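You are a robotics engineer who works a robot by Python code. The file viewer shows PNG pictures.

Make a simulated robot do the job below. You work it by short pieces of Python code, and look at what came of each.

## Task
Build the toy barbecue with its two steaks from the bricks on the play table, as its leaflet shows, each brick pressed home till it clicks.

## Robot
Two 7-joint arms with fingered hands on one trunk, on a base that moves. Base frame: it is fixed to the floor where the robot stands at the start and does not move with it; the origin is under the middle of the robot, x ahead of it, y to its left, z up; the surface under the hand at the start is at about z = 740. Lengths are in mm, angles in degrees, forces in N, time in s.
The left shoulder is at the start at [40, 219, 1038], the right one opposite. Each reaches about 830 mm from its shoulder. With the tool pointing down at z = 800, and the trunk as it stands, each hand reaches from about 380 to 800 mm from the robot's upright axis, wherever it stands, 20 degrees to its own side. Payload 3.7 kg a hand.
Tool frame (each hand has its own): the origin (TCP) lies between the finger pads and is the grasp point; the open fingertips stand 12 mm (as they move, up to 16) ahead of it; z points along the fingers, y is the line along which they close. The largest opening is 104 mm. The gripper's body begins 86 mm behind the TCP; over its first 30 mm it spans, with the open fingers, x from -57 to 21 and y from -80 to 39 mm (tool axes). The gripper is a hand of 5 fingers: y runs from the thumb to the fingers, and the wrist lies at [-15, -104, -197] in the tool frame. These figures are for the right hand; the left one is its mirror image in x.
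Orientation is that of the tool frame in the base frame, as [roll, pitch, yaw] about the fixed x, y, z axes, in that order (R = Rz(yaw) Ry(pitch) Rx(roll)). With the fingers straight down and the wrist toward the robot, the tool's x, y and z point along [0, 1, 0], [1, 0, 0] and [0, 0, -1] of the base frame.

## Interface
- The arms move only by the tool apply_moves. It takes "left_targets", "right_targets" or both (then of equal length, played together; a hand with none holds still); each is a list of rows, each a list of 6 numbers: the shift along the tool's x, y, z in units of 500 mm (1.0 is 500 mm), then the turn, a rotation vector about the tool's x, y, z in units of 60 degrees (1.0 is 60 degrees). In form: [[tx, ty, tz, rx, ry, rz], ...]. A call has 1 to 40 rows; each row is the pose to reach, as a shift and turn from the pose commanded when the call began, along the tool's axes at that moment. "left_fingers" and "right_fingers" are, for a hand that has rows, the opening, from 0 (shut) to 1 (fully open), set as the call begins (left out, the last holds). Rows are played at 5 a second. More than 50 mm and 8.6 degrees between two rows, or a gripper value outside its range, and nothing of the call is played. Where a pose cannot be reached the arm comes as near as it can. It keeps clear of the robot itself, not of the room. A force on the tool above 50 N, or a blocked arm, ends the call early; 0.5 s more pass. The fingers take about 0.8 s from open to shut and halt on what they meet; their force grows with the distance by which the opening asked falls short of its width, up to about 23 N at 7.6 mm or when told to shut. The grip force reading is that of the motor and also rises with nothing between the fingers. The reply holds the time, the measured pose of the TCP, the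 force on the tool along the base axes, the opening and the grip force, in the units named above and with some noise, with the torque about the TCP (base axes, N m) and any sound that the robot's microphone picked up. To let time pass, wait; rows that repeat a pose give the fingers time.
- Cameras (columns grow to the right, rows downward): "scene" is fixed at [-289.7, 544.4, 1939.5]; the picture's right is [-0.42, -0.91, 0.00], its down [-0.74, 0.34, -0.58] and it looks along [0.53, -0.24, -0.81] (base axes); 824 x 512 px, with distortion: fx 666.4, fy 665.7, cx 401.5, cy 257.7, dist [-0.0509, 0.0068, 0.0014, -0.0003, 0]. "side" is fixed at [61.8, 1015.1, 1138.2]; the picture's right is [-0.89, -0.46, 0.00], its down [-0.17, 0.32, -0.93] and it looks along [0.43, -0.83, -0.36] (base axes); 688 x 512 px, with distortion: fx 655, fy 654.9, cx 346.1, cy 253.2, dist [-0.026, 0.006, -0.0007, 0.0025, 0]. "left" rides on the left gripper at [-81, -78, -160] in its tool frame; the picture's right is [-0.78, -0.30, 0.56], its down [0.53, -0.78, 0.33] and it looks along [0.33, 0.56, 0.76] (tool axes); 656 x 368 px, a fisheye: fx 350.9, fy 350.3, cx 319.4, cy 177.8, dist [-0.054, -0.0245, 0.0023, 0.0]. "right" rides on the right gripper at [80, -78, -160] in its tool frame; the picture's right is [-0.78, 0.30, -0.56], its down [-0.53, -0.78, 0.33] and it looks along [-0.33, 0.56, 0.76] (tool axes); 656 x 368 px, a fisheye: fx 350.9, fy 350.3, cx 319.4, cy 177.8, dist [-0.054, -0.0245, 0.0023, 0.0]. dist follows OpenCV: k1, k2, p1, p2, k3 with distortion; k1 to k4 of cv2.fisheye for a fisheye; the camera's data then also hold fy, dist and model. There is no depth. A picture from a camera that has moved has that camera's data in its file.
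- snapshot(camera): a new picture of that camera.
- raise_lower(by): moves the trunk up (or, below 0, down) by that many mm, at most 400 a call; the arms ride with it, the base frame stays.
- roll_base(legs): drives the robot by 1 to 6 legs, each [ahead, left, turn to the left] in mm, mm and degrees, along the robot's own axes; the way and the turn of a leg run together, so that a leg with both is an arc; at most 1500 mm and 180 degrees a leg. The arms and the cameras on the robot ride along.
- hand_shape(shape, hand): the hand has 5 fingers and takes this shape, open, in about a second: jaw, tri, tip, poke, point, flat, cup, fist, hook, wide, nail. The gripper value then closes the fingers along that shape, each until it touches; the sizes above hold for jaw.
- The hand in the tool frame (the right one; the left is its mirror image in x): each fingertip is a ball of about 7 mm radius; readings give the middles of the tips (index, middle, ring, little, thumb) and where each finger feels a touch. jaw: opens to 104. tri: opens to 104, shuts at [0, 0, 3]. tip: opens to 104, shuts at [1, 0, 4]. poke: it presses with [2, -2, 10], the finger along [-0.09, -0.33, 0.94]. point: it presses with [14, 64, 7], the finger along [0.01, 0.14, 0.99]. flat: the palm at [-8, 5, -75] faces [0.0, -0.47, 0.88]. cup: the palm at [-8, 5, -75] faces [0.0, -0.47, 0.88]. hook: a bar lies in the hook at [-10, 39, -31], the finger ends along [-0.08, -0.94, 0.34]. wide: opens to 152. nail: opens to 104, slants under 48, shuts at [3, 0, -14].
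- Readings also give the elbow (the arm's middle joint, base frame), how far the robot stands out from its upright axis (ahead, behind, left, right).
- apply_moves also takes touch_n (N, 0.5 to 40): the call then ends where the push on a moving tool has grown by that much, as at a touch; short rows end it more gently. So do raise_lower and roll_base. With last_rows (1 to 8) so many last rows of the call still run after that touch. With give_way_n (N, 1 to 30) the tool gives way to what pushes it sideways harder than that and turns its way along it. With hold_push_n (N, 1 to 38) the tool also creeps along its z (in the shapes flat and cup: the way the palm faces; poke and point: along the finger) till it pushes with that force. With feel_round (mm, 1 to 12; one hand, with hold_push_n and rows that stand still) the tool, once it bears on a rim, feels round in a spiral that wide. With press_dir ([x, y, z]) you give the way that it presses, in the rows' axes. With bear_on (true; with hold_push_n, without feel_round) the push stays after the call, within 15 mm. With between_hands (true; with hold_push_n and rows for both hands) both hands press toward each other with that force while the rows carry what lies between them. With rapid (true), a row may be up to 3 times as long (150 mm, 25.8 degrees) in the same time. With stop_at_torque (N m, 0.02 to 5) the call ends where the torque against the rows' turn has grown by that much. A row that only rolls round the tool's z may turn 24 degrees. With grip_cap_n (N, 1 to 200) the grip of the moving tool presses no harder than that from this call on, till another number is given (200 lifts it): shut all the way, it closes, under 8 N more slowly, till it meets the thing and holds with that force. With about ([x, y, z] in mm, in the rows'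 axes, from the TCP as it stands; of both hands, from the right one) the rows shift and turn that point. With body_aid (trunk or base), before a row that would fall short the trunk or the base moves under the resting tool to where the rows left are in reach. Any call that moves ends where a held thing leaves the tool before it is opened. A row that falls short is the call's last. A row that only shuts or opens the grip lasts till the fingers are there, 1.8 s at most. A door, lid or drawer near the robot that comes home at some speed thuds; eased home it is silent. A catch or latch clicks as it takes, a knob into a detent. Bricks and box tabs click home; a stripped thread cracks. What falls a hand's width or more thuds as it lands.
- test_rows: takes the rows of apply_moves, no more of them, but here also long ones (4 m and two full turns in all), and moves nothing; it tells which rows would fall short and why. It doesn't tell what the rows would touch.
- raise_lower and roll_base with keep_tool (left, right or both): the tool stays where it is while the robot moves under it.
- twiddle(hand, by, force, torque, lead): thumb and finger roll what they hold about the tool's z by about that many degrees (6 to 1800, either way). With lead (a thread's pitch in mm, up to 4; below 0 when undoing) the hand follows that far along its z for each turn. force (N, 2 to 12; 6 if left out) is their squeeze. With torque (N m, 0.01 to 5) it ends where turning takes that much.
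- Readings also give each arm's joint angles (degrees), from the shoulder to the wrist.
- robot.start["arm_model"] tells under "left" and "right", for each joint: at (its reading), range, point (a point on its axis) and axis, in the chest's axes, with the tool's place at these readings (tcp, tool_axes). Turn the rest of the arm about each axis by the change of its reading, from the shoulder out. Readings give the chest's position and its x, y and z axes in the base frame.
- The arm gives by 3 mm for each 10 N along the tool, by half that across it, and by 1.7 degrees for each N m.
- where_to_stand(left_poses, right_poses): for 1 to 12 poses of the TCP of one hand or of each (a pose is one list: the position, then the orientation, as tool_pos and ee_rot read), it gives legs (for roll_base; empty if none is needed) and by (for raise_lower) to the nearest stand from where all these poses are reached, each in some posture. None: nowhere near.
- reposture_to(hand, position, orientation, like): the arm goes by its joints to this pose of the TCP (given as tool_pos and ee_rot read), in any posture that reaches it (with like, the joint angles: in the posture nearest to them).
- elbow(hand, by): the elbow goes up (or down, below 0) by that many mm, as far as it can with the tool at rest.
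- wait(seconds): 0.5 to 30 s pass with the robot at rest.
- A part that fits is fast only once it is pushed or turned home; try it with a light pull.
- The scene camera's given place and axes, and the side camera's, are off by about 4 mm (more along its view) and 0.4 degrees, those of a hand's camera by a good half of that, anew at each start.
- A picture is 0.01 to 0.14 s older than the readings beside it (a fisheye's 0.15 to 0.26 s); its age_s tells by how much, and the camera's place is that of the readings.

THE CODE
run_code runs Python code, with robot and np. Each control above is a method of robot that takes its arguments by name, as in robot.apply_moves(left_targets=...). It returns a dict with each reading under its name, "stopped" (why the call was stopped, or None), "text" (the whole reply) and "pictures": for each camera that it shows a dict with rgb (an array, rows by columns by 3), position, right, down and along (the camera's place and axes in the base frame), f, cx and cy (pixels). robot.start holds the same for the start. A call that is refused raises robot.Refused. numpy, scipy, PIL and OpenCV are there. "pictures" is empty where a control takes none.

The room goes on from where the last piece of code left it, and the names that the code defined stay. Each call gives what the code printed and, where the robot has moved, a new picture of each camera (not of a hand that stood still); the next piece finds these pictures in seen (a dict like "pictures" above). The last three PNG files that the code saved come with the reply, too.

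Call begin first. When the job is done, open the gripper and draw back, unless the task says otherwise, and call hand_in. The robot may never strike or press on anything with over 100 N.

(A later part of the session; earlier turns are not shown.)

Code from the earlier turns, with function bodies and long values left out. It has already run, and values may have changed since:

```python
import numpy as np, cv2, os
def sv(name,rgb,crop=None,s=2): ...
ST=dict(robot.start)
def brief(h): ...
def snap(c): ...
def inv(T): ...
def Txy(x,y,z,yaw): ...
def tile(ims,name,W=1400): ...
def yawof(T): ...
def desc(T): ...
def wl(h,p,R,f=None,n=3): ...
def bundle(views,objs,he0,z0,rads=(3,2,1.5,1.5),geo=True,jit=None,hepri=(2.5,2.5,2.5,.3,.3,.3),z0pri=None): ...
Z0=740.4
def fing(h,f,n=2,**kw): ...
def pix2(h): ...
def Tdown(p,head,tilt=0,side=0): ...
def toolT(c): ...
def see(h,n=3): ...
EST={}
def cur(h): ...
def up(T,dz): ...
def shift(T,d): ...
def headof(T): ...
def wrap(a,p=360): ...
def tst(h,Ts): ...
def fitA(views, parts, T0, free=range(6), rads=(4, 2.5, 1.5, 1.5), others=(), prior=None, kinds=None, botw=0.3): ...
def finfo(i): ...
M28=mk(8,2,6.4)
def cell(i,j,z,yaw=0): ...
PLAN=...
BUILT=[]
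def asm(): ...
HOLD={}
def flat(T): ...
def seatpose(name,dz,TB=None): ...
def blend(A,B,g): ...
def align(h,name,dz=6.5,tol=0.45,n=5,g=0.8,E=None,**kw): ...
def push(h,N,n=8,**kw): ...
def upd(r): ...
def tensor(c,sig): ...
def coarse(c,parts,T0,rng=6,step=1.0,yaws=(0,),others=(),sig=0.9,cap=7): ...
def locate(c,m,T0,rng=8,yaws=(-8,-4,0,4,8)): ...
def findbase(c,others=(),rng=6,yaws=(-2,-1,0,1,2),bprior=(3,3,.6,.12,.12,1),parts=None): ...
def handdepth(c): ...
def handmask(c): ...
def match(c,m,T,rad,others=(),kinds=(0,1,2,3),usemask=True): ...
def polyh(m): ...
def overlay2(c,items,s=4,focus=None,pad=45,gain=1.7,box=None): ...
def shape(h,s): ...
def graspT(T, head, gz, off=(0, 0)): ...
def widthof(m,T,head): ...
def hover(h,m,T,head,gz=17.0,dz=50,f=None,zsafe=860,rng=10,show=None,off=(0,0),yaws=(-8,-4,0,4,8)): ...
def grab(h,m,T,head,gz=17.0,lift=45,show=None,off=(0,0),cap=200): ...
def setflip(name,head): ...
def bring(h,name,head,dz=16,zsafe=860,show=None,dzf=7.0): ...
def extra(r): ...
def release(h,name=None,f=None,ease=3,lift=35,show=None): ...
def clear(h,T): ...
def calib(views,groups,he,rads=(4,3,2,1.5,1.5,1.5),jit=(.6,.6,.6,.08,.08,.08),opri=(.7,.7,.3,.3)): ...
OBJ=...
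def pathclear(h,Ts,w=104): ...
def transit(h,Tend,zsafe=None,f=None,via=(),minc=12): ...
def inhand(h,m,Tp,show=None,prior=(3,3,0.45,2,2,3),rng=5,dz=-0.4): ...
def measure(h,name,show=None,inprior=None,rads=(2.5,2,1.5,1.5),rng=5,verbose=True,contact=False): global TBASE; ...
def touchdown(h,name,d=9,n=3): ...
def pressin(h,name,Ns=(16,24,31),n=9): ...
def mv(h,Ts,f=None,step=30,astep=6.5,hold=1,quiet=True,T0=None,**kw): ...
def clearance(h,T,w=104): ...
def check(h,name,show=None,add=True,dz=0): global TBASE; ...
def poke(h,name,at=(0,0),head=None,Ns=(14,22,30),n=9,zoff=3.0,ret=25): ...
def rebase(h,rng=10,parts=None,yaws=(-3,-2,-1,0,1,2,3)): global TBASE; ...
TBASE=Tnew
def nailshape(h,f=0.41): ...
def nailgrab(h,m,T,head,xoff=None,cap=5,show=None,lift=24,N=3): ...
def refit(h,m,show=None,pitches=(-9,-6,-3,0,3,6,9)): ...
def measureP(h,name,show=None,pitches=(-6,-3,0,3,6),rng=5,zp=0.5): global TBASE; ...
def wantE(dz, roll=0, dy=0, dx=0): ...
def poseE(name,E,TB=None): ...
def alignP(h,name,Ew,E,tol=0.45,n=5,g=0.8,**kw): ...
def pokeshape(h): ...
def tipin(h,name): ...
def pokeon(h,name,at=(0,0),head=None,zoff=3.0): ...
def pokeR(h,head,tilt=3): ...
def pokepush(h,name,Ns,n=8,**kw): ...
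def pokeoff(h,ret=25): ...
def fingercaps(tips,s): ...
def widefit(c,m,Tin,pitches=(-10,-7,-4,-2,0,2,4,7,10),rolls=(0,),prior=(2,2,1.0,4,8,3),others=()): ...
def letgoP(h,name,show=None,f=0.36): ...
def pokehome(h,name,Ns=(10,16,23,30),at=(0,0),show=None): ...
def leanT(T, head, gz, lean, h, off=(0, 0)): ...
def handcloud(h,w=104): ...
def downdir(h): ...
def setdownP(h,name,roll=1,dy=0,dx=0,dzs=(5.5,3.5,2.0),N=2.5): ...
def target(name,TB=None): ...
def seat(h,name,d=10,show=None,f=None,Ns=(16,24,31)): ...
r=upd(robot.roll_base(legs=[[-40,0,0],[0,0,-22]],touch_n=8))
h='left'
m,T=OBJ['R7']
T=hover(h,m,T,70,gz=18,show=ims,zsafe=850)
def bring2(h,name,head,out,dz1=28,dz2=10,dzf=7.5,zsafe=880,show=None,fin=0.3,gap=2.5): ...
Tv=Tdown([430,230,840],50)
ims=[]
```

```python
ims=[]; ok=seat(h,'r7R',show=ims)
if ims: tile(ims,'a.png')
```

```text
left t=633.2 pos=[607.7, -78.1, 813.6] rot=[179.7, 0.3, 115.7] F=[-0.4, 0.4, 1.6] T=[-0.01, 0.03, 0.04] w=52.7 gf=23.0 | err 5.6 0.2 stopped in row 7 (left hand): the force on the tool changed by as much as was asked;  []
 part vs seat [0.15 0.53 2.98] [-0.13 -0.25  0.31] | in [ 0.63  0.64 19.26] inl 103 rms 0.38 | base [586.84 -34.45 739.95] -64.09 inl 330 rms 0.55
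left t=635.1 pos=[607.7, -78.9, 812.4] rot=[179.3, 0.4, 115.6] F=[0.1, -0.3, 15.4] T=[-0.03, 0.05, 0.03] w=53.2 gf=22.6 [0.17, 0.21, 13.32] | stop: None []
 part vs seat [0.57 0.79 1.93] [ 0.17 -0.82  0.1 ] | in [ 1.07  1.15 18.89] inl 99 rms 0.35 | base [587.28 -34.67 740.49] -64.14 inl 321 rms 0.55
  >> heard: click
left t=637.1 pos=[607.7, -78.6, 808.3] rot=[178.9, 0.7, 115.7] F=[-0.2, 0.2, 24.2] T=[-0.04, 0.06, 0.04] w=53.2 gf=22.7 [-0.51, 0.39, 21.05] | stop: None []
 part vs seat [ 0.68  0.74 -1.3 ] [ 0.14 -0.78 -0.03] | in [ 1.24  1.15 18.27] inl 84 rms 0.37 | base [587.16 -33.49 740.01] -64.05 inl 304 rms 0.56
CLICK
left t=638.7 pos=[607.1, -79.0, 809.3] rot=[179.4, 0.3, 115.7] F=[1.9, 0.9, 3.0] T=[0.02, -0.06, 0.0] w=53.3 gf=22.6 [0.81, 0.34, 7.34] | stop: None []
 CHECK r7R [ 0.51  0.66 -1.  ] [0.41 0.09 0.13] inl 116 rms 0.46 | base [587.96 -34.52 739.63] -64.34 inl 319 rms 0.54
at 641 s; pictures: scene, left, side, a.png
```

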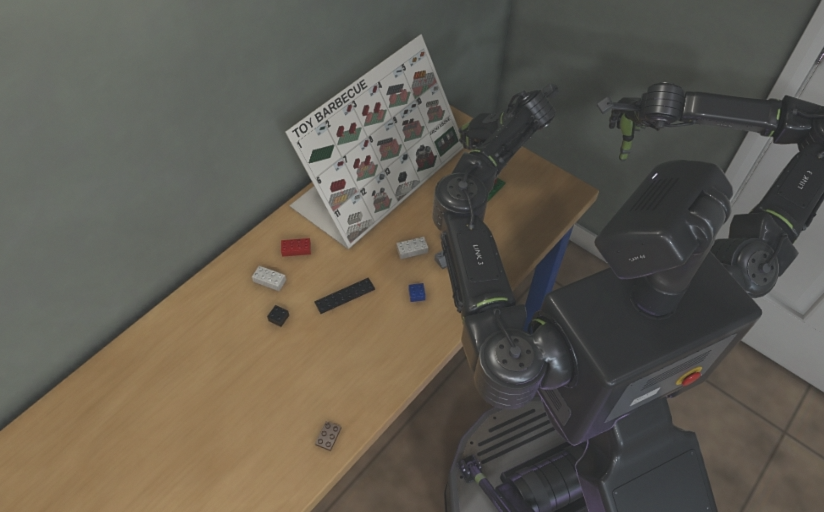

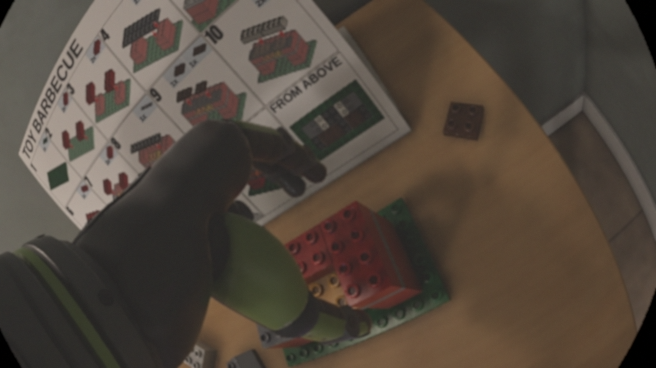

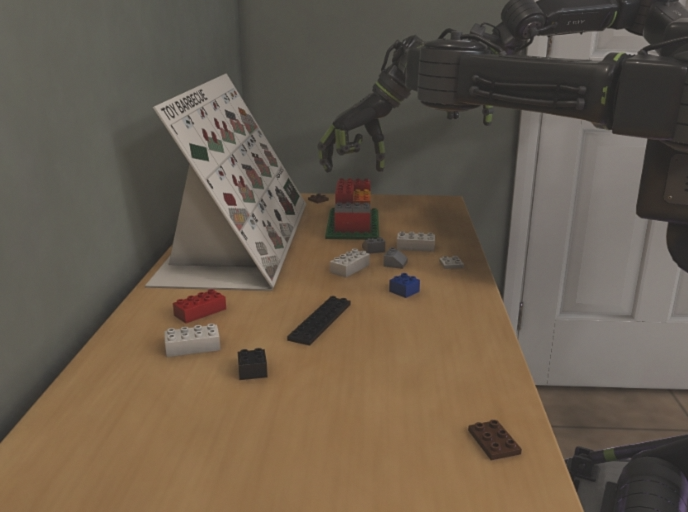

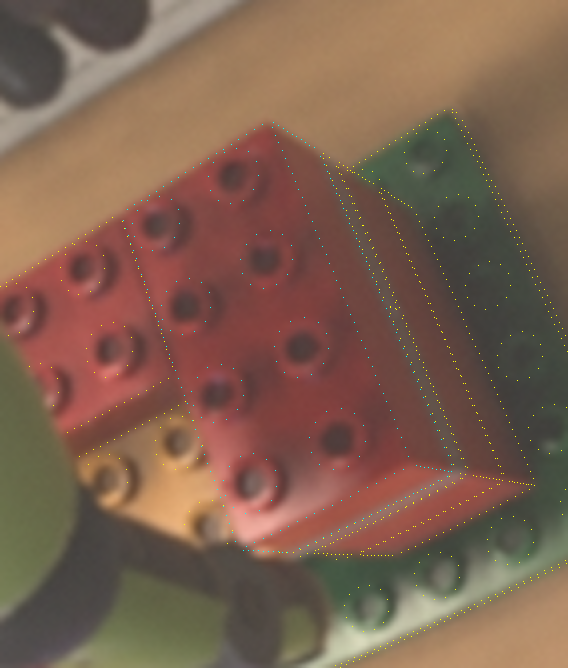

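```python
m,T=OBJ['R4']; T=Txy(605,391.3,Z0,70.8)
for hd in (71,-19): print(hd,np.round(clearance(h,graspT(T,hd,18),56 if hd<0 else 86)))
def putdown(h,m,xy,head,f,zsafe=830,via=()):
    Tp=HOLD['Tin']; Tt=Tdown([xy[0],xy[1],Z0+Tp[2,3]+12],head)
    transit(h,Tt,zsafe,via=via); r=mv(h,up(cur(h),-16),step=2,hold=1,touch_n=2.5); assert r['stopped']
    T=flat(pix2(h)@Tp); T[2,3]=Z0
    fing(h,f,2); mv(h,up(cur(h),50),step=12,hold=3)
    c=see(h); T,i=locate(c,m,T,5,(-3,0,3)); print(' put',desc(T),'inl %.0f rms %.2f'%(i['inl'],i['rms'])); return T
ims=[]
transit(h,Tdown([480,330,850],-10),870,f=0.52)
T=hover(h,m,T,-19,gz=18,show=ims,zsafe=830)
grab(h,m,T,-19,gz=18,show=ims)
T=putdown(h,m,(350,440),-30,0.52); OBJ['R4']=(m,T); tile(ims,'a.png')
```

```text
71 [-19.  82.]
-19 [25. 75.]
 found xyz=[602.85 392.43 740.4 ] rpy=[ 0.    0.   70.87] inl 99 rms 0.54
 found xyz=[604.15 391.76 740.4 ] rpy=[ 0.   0.  70.5] inl 104 rms 0.43
 before grip xyz=[-0.39  0.   18.06] rpy=[-179.87    0.03    0.06]
  left t=652.0 pos=[603.4, 394.0, 758.4] rot=[179.9, 0.0, 70.6] F=[0.0, -0.2, -0.1] T=[-0.01, 0.01, -0.05] w=23.0 gf=23.4 [[-8.2, 13.2, 3.8], [8.9, 14.1, 3.5], None, None, [-0.3, -17.7, 3.2]]
 in hand xyz=[ 0.31 -2.31 17.8 ] rpy=[179.81   1.37   1.6 ] inl 78 rms 0.40 w 22.0 23.3
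left t=658.7 pos=[348.5, 440.7, 758.0] rot=[-179.9, 0.1, 60.1] F=[0.6, -0.2, 1.0] T=[-0.02, 0.01, -0.02] w=21.6 gf=22.9 | err 4.6 0.1 stopped in row 8 (left hand): the force on the tool changed by as much as was asked;  []
 put xyz=[346.93 442.28 740.4 ] rpy=[ 0.    0.   58.52] inl 127 rms 0.47
at 663 s; pictures: scene, left, side, a.png
```

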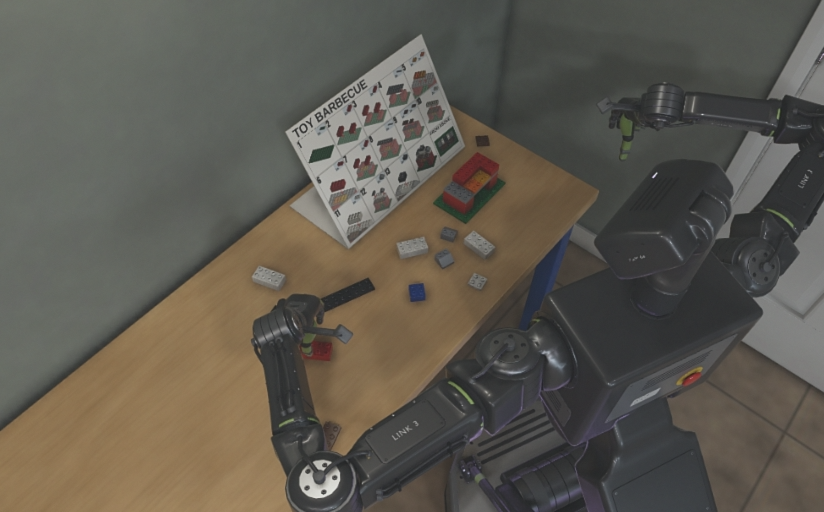

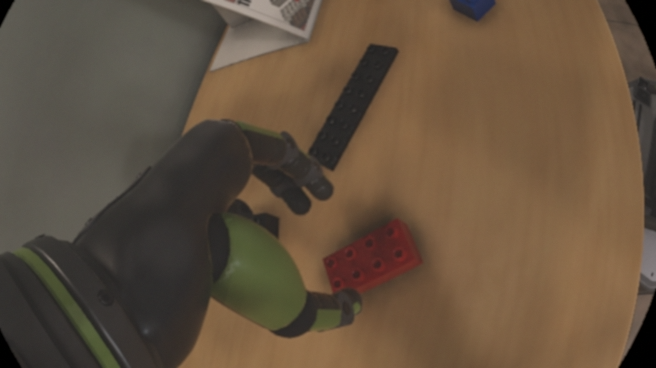

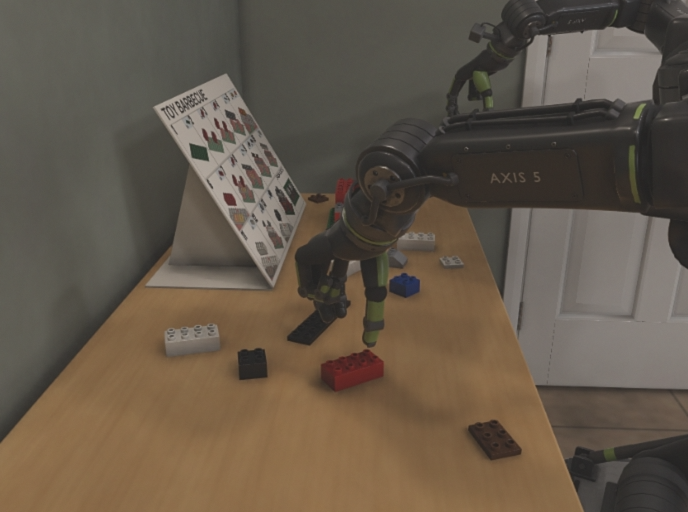

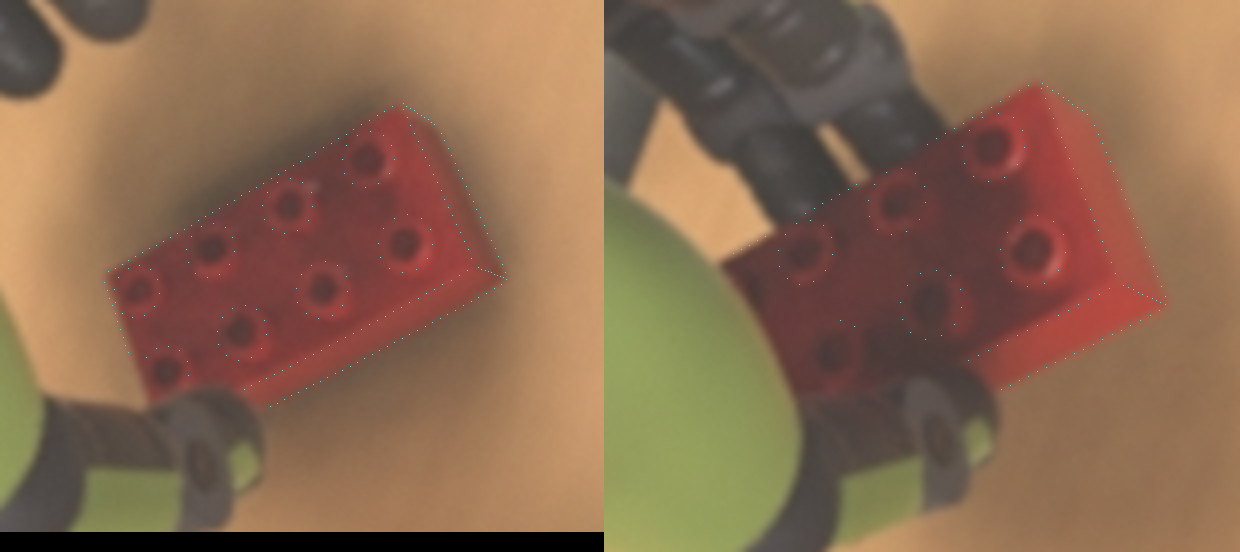

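```python
ims=[]
T=hover(h,m,T,58,gz=18,zsafe=810)
grab(h,m,T,58,gz=18.5,show=ims)
mv(h,Tdown([440,300,840],40),hold=0)
E=bring2(h,'r7L',25,(-1,0),show=ims); tile(ims,'a.png')
```

```text
found xyz=[345.97 442.93 740.4 ] rpy=[ 0.    0.   58.54] inl 218 rms 0.37
 found xyz=[346.33 443.01 740.4 ] rpy=[ 0.    0.   58.58] inl 189 rms 0.42
 before grip xyz=[ 0.61 -0.56 19.58] rpy=[-179.99    0.29   90.41]
  left t=669.9 pos=[347.1, 441.3, 759.9] rot=[-179.7, 0.0, 148.9] F=[0.4, -1.3, 0.1] T=[-0.01, 0.03, 0.01] w=56.5 gf=23.0 [[-8.9, 34.1, 3.6], [8.0, 33.9, 3.7], None, None, [-0.1, -29.8, 3.2]]
 in hand xyz=[ 0.78  2.14 19.34] rpy=[-179.5     0.61   89.95] inl 144 rms 0.37 w 53.9 23.2
 part vs seat [ 1.02  0.84 29.07] [-0.46  0.02  0.2 ] | in [ 0.62  2.07 19.42] inl 100 rms 0.44 | base [587.25 -34.36 740.27] -64.23 inl 756 rms 0.46
 part vs seat [-0.23  0.76 24.79] [ 0.02  0.07 -0.1 ] | in [ 0.59  2.09 19.42] inl 100 rms 0.46 | base [587.41 -34.89 739.51] -64.32 inl 812 rms 0.45
 part vs seat [-0.27 -0.11  9.71] [ 0.1   0.1  -0.18] | in [ 0.61  2.08 19.42] inl 84 rms 0.45 | base [587.76 -34.25 739.94] -64.29 inl 749 rms 0.45
 part vs seat [ 0.27 -0.25  7.75] [ 0.05  0.07 -0.27] | in [ 0.6   2.09 19.42] inl 82 rms 0.47 | base [587.26 -35.1  739.93] -64.23 inl 736 rms 0.45
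 part vs seat [ 0.19 -0.2   7.56] [-0.23 -0.24  0.28] | in [ 0.6   2.09 19.42] inl 83 rms 0.47 | base [587.25 -35.04 739.91] -64.27 inl 761 rms 0.44
at 682 s; pictures: scene, left, side, a.png
```

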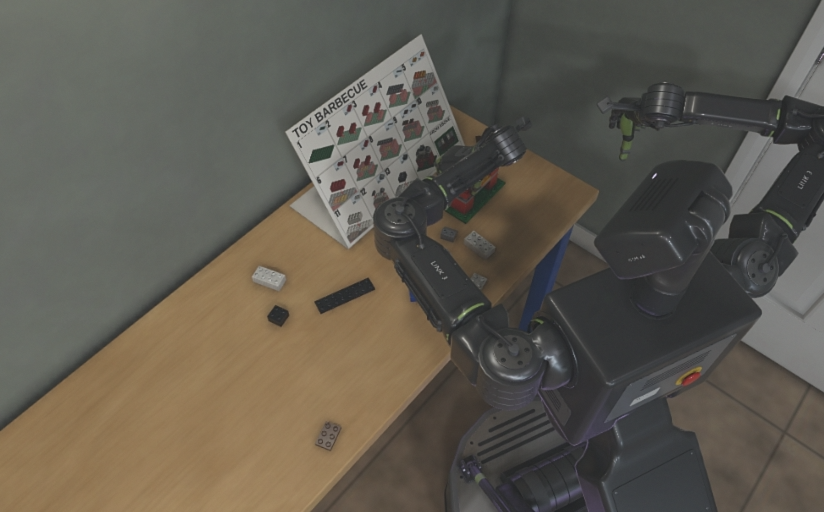

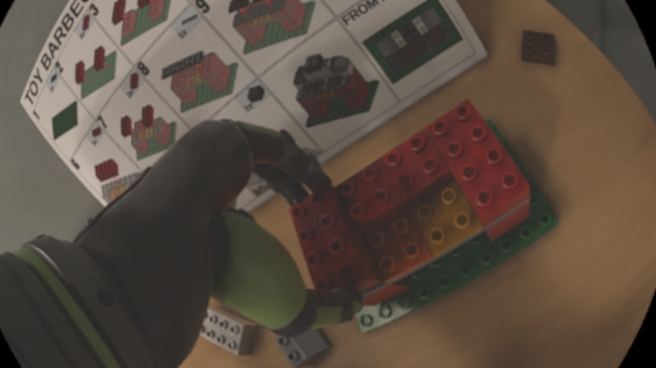

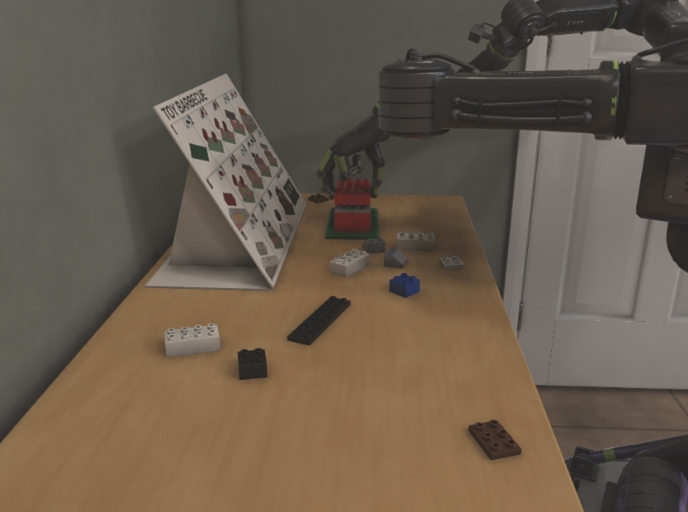

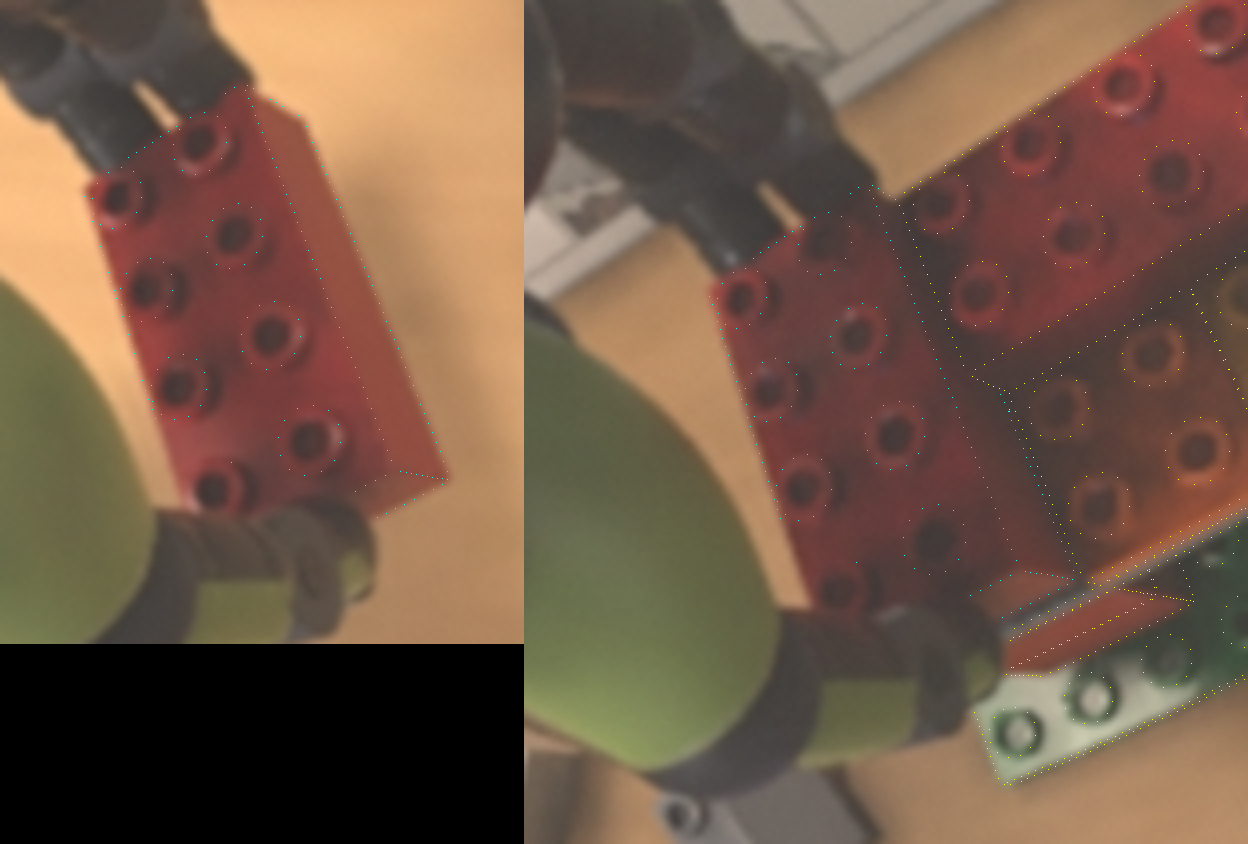

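```python
ims=[]; ok=seat(h,'r7L',show=ims)
if ims: tile(ims,'a.png')
```

```text
left t=684.1 pos=[566.6, 6.7, 814.0] rot=[-179.7, 0.3, 115.8] F=[-0.7, 0.0, 1.1] T=[-0.02, -0.01, -0.01] w=53.3 gf=22.7 | err 6.1 0.2 stopped in row 8 (left hand): the force on the tool changed by as much as was asked;  []
 part vs seat [ 0.25 -0.18  3.1 ] [-0.86 -0.47  0.07] | in [ 0.5   2.19 19.54] inl 78 rms 0.42 | base [588.35 -34.87 739.96] -64.19 inl 767 rms 0.43
left t=686.0 pos=[565.3, 7.0, 811.7] rot=[179.9, 0.7, 115.9] F=[-0.5, 0.1, 14.4] T=[-0.04, 0.05, 0.03] w=53.2 gf=22.6 [-1.14, -0.04, 12.94] | stop: None []
 part vs seat [ 0.66 -0.03  2.16] [-0.98 -1.06 -0.06] | in [ 1.1   2.38 18.92] inl 75 rms 0.41 | base [587.93 -34.51 739.9 ] -64.21 inl 731 rms 0.46
  >> heard: click
left t=688.0 pos=[565.8, 7.2, 807.5] rot=[179.8, 0.9, 115.9] F=[-1.7, -0.8, 23.8] T=[0.0, 0.03, 0.06] w=53.6 gf=22.9 [-1.34, 0.54, 20.98] | stop: None []
 part vs seat [ 0.87  0.15 -1.12] [-0.56 -0.85 -0.27] | in [ 1.61  2.12 18.1 ] inl 79 rms 0.38 | base [588.39 -34.78 739.84] -64.21 inl 745 rms 0.43
CLICK
left t=689.6 pos=[564.6, 7.8, 809.3] rot=[-179.9, 0.3, 115.9] F=[1.2, -1.0, 2.5] T=[0.05, -0.03, -0.01] w=53.4 gf=22.9 [0.62, -0.04, 7.47] | stop: None []
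 CHECK r7L [ 0.45  0.4  -0.97] [-0.47 -0.08  0.02] inl 131 rms 0.40 | base [587.16 -35.72 739.99] -64.25 inl 730 rms 0.45
at 692 s; pictures: scene, left, side, a.png
```

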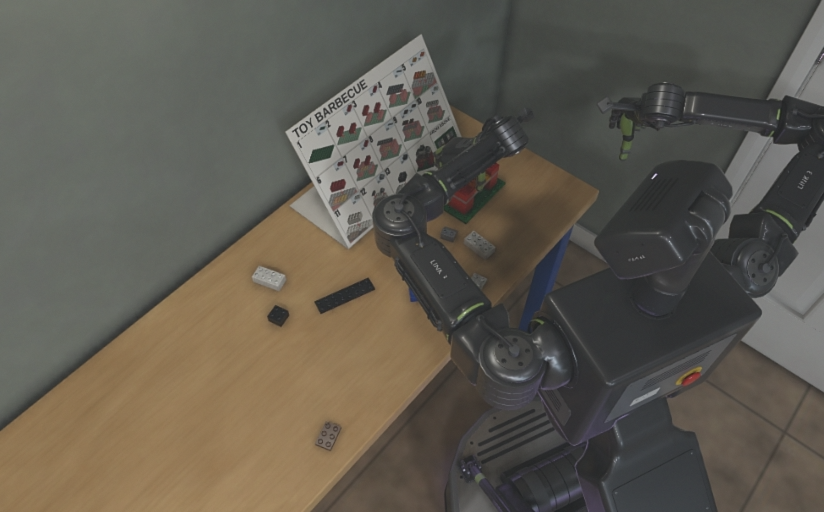

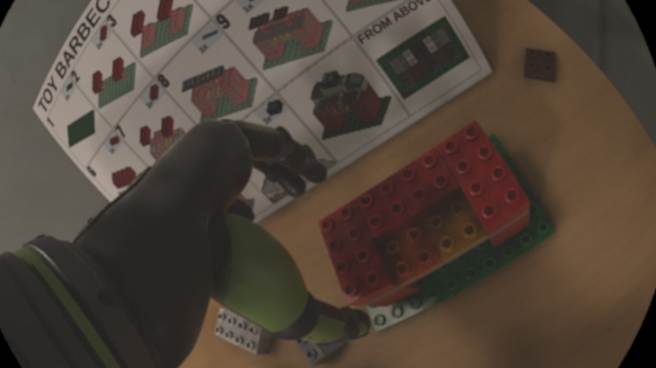

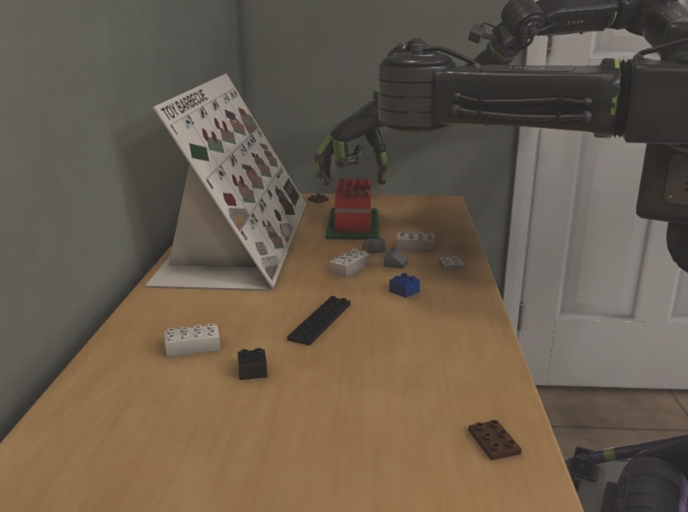

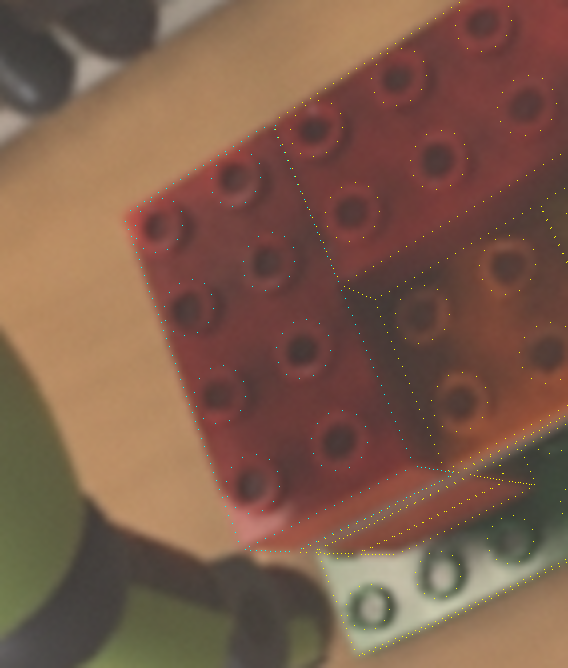

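```python
def nailgrab(h,m,T,head,xoff=None,cap=5,show=None,lift=24,N=3,lean=10):
    s=1 if h=='right' else -1; xoff=0.3*s if xoff is None else xoff
    LT=lambda T,gz: leanT(T,head,gz,lean,h,off=(-xoff,0.7))
    mv(h,LT(T,14),step=15,hold=3,touch_n=4)
    c=see(h); T,i=locate(c,m,T,3,(-1,0,1)); print(' found',desc(T),'inl %.0f rms %.2f'%(i['inl'],i['rms']))
    for k in range(4):
        Tg=LT(T,-3.5); r=mv(h,blend(cur(h),Tg,1 if k==0 else 0.8),step=6,hold=2,touch_n=2.5); assert not r['stopped']
        c=see(h); T,i=locate(c,m,T,2,(-1,0,1)); d=(inv(LT(T,-3.5))@c['Tt'])[:3,3]; print(' over',d,'inl %.0f rms %.2f'%(i['inl'],i['rms']))
        if abs(d[0])<0.7 and abs(d[1])<1.5: break
    r=mv(h,up(cur(h),-7.5),step=1.2,hold=1,touch_n=2)
    r=push(h,N,4,press_dir=downdir(h))
    r=push(h,N,8,**{h+'_fingers':0.0},grip_cap_n=cap,press_dir=downdir(h)); print(r.get(h+'_touch'))
    c=see(h); T,i=locate(c,m,T,3,(-2,0,2)); Tp=inv(c['Tt'])@T; print(' shut',desc(Tp),'inl %.0f rms %.2f'%(i['inl'],i['rms']))
    r=mv(h,up(cur(h),lift),step=5,hold=2); print(r.get(h+'_touch'),ST[h+'_grip_width'])
    HOLD['Tin']=Tp.copy(); HOLD['Tin'][2,3]=0.5*(Tp[2,3]+0.8)+0.5*(-6.2); HOLD['TB']=None; HOLD['bias']=(0,0); refit(h,m,show,pitches=(-4,-2,0,2,4))
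transit(h,Tdown([450,300,850],5),860); nailshape(h); ims=[]
m,T=OBJ['KP']; T=hover(h,m,T,3,gz=0,dz=50,f=0.41,zsafe=800,show=ims)
nailgrab(h,m,T,3,show=ims); tile(ims,'a.png',1900)
```

```text
found xyz=[445.6  340.36 740.4 ] rpy=[ 0.    0.   93.91] inl 177 rms 0.33
 found xyz=[444.26 340.52 740.4 ] rpy=[ 0.    0.   93.78] inl 145 rms 0.30
 over [ 0.09  0.67 -0.64] inl 142 rms 0.30
left t=706.1 pos=[447.2, 339.4, 733.3] rot=[-179.9, 10.3, 93.9] F=[0.4, 0.3, 0.5] T=[0.03, 0.01, 0.02] w=42.9 gf=0.1 | err 3.3 0.0 stopped in row 6 (left hand): the force on the tool changed by as much as was asked;  []
left t=707.1 pos=[446.9, 338.4, 734.0] rot=[-179.8, 10.3, 93.9] F=[0.3, 1.0, 3.2] T=[0.02, 0.05, 0.0] w=43.0 gf=0.1 [0.39, 0.01, 2.52] | stop: None []
left t=709.2 pos=[447.0, 338.9, 734.4] rot=[-179.8, 10.3, 93.9] F=[-1.0, 0.3, 2.4] T=[-0.02, 0.0, -0.01] w=26.0 gf=5.0 [-0.95, 0.1, 3.24] | stop: None []
[[-0.8, 14.0, -11.0], None, None, None, [-0.2, -18.2, -9.9]]
 shut xyz=[-0.91 -1.42 -6.29] rpy=[179.92  10.29   0.24] inl 135 rms 0.28
[[-0.8, 13.4, -11.0], None, None, None, [0.9, -18.1, -9.0]] 26.7
 in hand xyz=[ 0.06 -2.23 -5.8 ] rpy=[179.33  14.77   0.49] inl 114 rms 0.30 w 26.7 2.6
at 711 s; pictures: scene, left, side, a.png
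```

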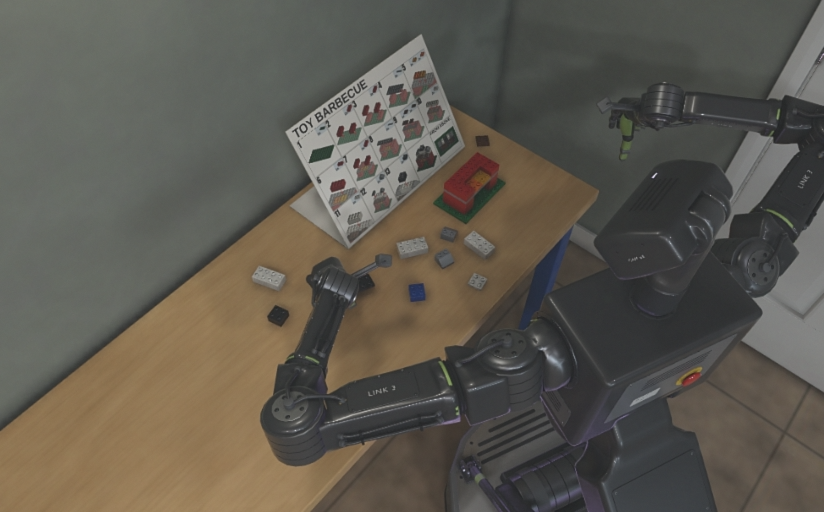

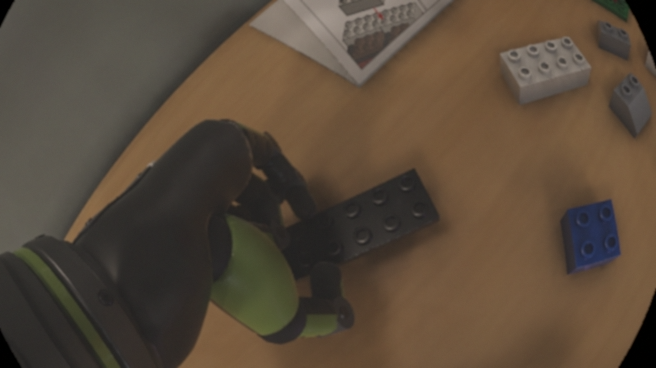

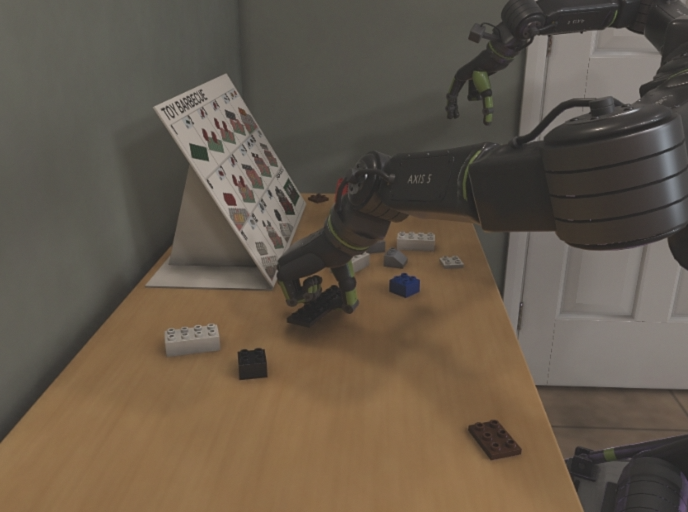

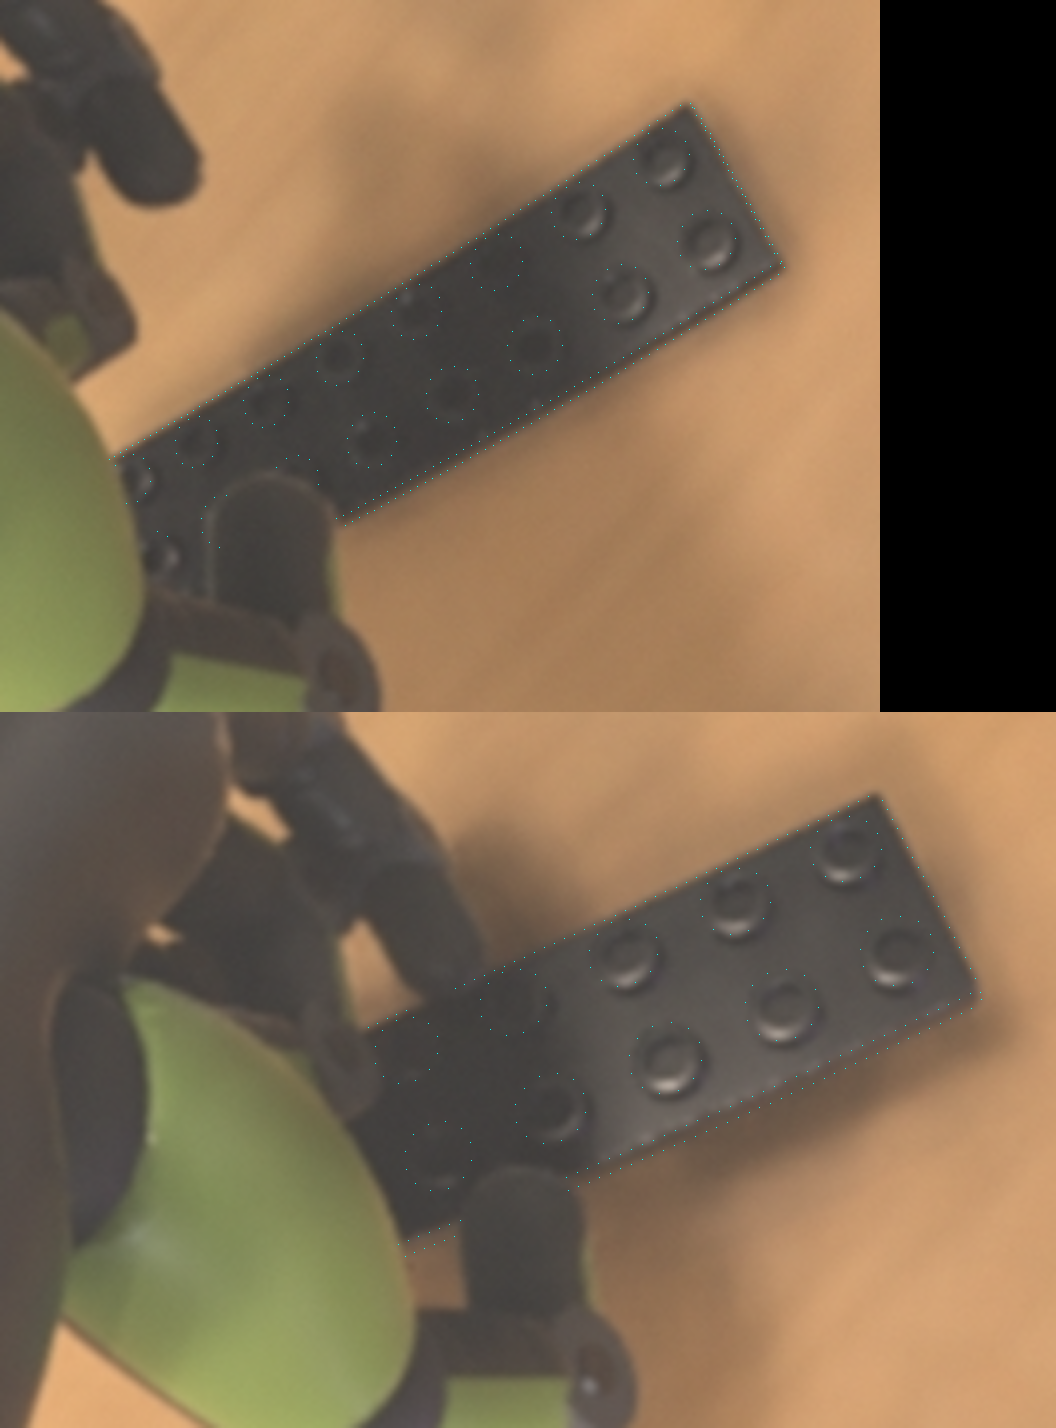

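```python
print(PLAN['grill'][1])
print(cur('left'))
print(HOLD)
```

```text
[[  1.    0.    0.    0. ]
 [  0.    1.    0.  -16. ]
 [  0.    0.    1.   70.4]
 [  0.    0.    0.    1. ]]
[[ -0.07   1.     0.01 446.59]
 [  0.98   0.07  -0.18 338.88]
 [ -0.18  -0.    -0.98 755.  ]
 [  0.     0.     0.     1.  ]]
{'Tin': array([[ 0.97,  0.01, -0.25,  0.06],
       [ 0.01, -1.  , -0.01, -2.23],
       [-0.25,  0.01, -0.97, -5.8 ],
       [ 0.  ,  0.  ,  0.  ,  1.  ]]), 'flip': 0, 'TB': None, 'c': {'position': array([372.26, 280.9 , 929.9 ]), 'right': array([-0.23, -0.88, -0.41]), 'down': array([-0.81,  0.41, -0.42]), 'along': array([ 0.54,  0.23, -0.81]), 'f': 350.9, 'cx': 319.4, 'cy': 177.8, 'fy': 350.3, 'dist': array([-0.05, -0.02,  0.  ,  0.  ]), 'model': 'fisheye', 'age_s': 0.182, 'rgb': array([[[0.75, 0.75, 0.25],
        [0.5 , 0.  , 0.25],
        [0.75, 0.5 , 0.5 ],
        ...,
        [0.25, 1.  , 0.5 ],
        [0.  , 0.25, 0.  ],
        [0.25, 0.5 , 0.25]],

       [[0.75, 1.  , 0.75],
        [0.  , 0.  , 0.  ],
        [0.25, 0.25, 0.25],
        ...,
        [0.  , 0.5 , 0.  ],
        [0.  , 0.25, 0.25],
        [0.25, 0.  , 0.  ]],

       [[1.  , 1.  , 0.5 ],
        [0.75, 0.75, 0.25],
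        [0.25, 0.25, 0.25],
        ...,
        [0.  , 0.  , 0.  ],
        [0.25, 0.5 , 0.25],
        [0.5 , 0.5 , 0.25]],

       ...,

       [[0.25, 0.25, 0.25],
        [0.  , 0.  , 0.  ],
        [0.5 , 0.25, 0.  ],
        ...,
        [0.25, 0.25, 0.5 ],
        [0.25, 0.5 , 0.5 ],
        [0.25, 0.5 , 0.25]],

       [[0.25, 0.5 , 0.25],
        [0.25, 0.25, 0.5 ],
        [0.75, 0.25, 0.25],
        ...,
        [0.5 , 0.5 , 0.75],
        [0.25, 0.25, 0.25],
        [0.25, 0.5 , 0.5 ]],

       [[0.75, 1.  , 0.75],
        [0.25, 0.5 , 0.25],
        [0.5 , 0.5 , 0.5 ],
        ...,
        [0.  , 0.5 , 0.5 ],
        [0.  , 0.  , 0.  ],
        [0.  , 0.  , 0.  ]]], shape=(368, 656, 3), dtype=float32), 'tp': array([447. , 340.4, 754.3]), 'tR': array([[-0.07,  1.  ,  0.01],
       [ 0.98,  0.07, -0.18],
       [-0.18, -0.  , -0.98]]), 'ps': array([[447. , 340.4, 754.3],
       [447. , 340.4, 754.3],
       [447. , 340.4, 754.3],
       [447. , 340.4, 754.3]]), 'hand': 'left', 'cpos': array([[371.7, 281.2, 926.7],
       [371.7, 281.2, 926.7],
       [371.7, 281.2, 926.7],
       [371.7, 281.2, 926.7]]), 'tips': array([[ -1.8,  18.7, -13.5],
       [  9.1,  -3.3, -53.7],
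       [ 25.7,  -6.3, -62. ],
       [ 36.2,  -7.3, -67.1],
       [ -1.4, -23.8, -14.9]]), 'base': [-2.2, 3.4, -0.1], 'pos0': array([371.7, 281.2, 926.7]), 'R0': array([[-0.24, -0.81,  0.54],
       [-0.88,  0.41,  0.23],
       [-0.41, -0.42, -0.81]]), 'Tt': array([[ -0.07,   1.  ,   0.01, 446.59],
       [  0.98,   0.07,  -0.18, 338.88],
       [ -0.18,  -0.  ,  -0.98, 755.  ],
       [  0.  ,   0.  ,   0.  ,   1.  ]]), 'ten0.9': (array([[0.07, 0.02, 0.  , ..., 0.01, 0.01, 0.01],
       [0.11, 0.06, 0.01, ..., 0.  , 0.01, 0.01],
       [0.06, 0.04, 0.01, ..., 0.  , 0.02, 0.02],
       ...,
       [0.01, 0.01, 0.  , ..., 0.01, 0.01, 0.01],
       [0.02, 0.01, 0.01, ..., 0.01, 0.01, 0.  ],
       [0.05, 0.03, 0.02, ..., 0.04, 0.03, 0.01]], shape=(368, 656), dtype=float32), array([[-0.02, -0.  ,  0.  , ...,  0.02,  0.01,  0.01],
       [-0.  , -0.01,  0.  , ..., -0.  ,  0.  ,  0.01],
       [ 0.05,  0.01, -0.  , ..., -0.  ,  0.  ,  0.01],
       ...,
       [-0.01, -0.  ,  0.  , ...,  0.  , -0.  , -0.  ],
       [-0.03, -0.02, -0.01, ..., -0.  ,  0.01,  0.01],
       [-0.07, -0.04, -0.02, ...,  0.01,  0.03,  0.03]], shape=(368, 656), dtype=float32), array([[0.01, 0.01, 0.01, ..., 0.05, 0.01, 0.01],
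       [0.  , 0.  , 0.  , ..., 0.03, 0.01, 0.  ],
       [0.05, 0.01, 0.  , ..., 0.  , 0.  , 0.01],
       ...,
       [0.03, 0.02, 0.01, ..., 0.02, 0.01, 0.01],
       [0.09, 0.05, 0.02, ..., 0.01, 0.02, 0.04],
       [0.1 , 0.05, 0.03, ..., 0.02, 0.04, 0.06]], shape=(368, 656), dtype=float32)), 'dep': array([[0., 0., 0., ..., 0., 0., 0.],
       [0., 0., 0., ..., 0., 0., 0.],
       [0., 0., 0., ..., 0., 0., 0.],
       ...,
       [0., 0., 0., ..., 0., 0., 0.],
       [0., 0., 0., ..., 0., 0., 0.],
       [0., 0., 0., ..., 0., 0., 0.]], shape=(368, 656), dtype=float32), 'g': [array([[0.72, 0.51, 0.62, ..., 0.18, 0.05, 0.22],
       [0.71, 0.22, 0.28, ..., 0.02, 0.05, 0.25],
       [0.86, 0.61, 0.33, ..., 0.02, 0.2 , 0.42],
       ...,
       [0.21, 0.12, 0.43, ..., 0.29, 0.28, 0.28],
       [0.29, 0.28, 0.62, ..., 0.38, 0.24, 0.22],
       [0.65, 0.33, 0.47, ..., 0.05, 0.03, 0.03]], shape=(368, 656), dtype=float32), array([[0.69, 0.13, 0.42, ..., 0.82, 0.35, 0.43],
       [0.88, 0.2 , 0.26, ..., 0.43, 0.28, 0.12],
       [0.89, 0.61, 0.31, ..., 0.1 , 0.4 , 0.4 ],
       ...,
       [0.23, 0.07, 0.2 , ..., 0.28, 0.45, 0.5 ],
       [0.5 , 0.28, 0.25, ..., 0.47, 0.29, 0.43],
       [0.9 , 0.52, 0.45, ..., 0.45, 0.08, 0.05]], shape=(368, 656), dtype=float32), array([[0.29, 0.26, 0.42, ..., 0.4 , 0.09, 0.2 ],
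       [0.6 , 0.14, 0.23, ..., 0.07, 0.19, 0.07],
       [0.44, 0.23, 0.26, ..., 0.03, 0.2 , 0.2 ],
       ...,
       [0.23, 0.1 , 0.06, ..., 0.5 , 0.44, 0.29],
       [0.32, 0.39, 0.27, ..., 0.65, 0.32, 0.4 ],
       [0.65, 0.34, 0.45, ..., 0.47, 0.08, 0.05]], shape=(368, 656), dtype=float32)]}, 'Th': array([[  0.9 ,  -0.43,  -0.02, 568.03],
       [  0.43,   0.9 ,   0.  ,   9.18],
       [  0.02,  -0.01,   1.  , 789.92],
       [  0.  ,   0.  ,   0.  ,   1.  ]]), 'Tin0': array([[ 0.97,  0.01, -0.25,  0.06],
       [ 0.01, -1.  , -0.01, -2.23],
       [-0.25,  0.01, -0.97, -5.8 ],
       [ 0.  ,  0.  ,  0.  ,  1.  ]]), 'Tflat': array([[-0.  ,  1.  , -0.  , -0.47],
       [ 1.  ,  0.  ,  0.  , -1.25],
       [ 0.  , -0.  , -1.  , -6.58],
       [ 0.  ,  0.  ,  0.  ,  1.  ]]), 'bias': (0, 0)}
at 711 s; pictures: none, as the robot has not moved
```

```python
for k,(m_,T_) in PLAN.items(): print(k, T_[:3,3], round(yawof(T_)), k in BUILT)
```

```text
r2L [-48.    0.    6.4] 90 True
r2R [48.   0.   6.4] 90 True
r3L [-48.    0.   25.6] 90 True
r3R [48.   0.  25.6] 90 True
gB [ 0.  16.  44.8] 0 True
gF [  0.  -16.   44.8] 0 True
orange [-16.  -16.   51.2] 0 True
yellow [ 16.  -16.   51.2] 0 True
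r6 [ 0.  16.  51.2] 0 True
r7L [-48.    0.   51.2] 90 True
r7R [48.   0.  51.2] 90 True
grill [  0.  -16.   70.4] 0 False
steak3 [-24.  -16.   76.8] 0 False
steak2 [ 32.  -16.   76.8] 0 False
wL [-32.   16.   70.4] 0 False
wR [32.  16.  70.4] 0 False
wT [ 0.  16.  89.6] 0 False
sL [-48.   16.   89.6] 180 False
sR [48.  16.  89.6] 0 False
chim [  0.   16.  108.8] 0 False
at 711 s; pictures: none, as the robot has not moved
```

```python
h='left'; m=M28; ims=[]
refit(h,m,ims)
c=HOLD['c']; sv('b.png',np.clip(c['rgb']*1.5,0,255),s=2)
tile(ims,'a.png')
print(brief(h), ST.get('left_touch'))
s_=snap('scene'); sv('c.png',s_['rgb'],s=1.6)
```

```text
in hand xyz=[ 0.09 -2.13 -5.59] rpy=[179.29  14.59   0.58] inl 111 rms 0.29 w 26.7 2.6
left t=710.9 pos=[447.0, 340.4, 754.3] rot=[-179.9, 10.3, 94.0] F=[-0.1, 0.4, -0.6] T=[0.0, 0.01, 0.01] w=26.7 gf=2.6 [[-0.8, 13.4, -11.0], None, None, None, [0.9, -18.1, -9.0]]
at 711 s; pictures: b.png, a.png, c.png
```

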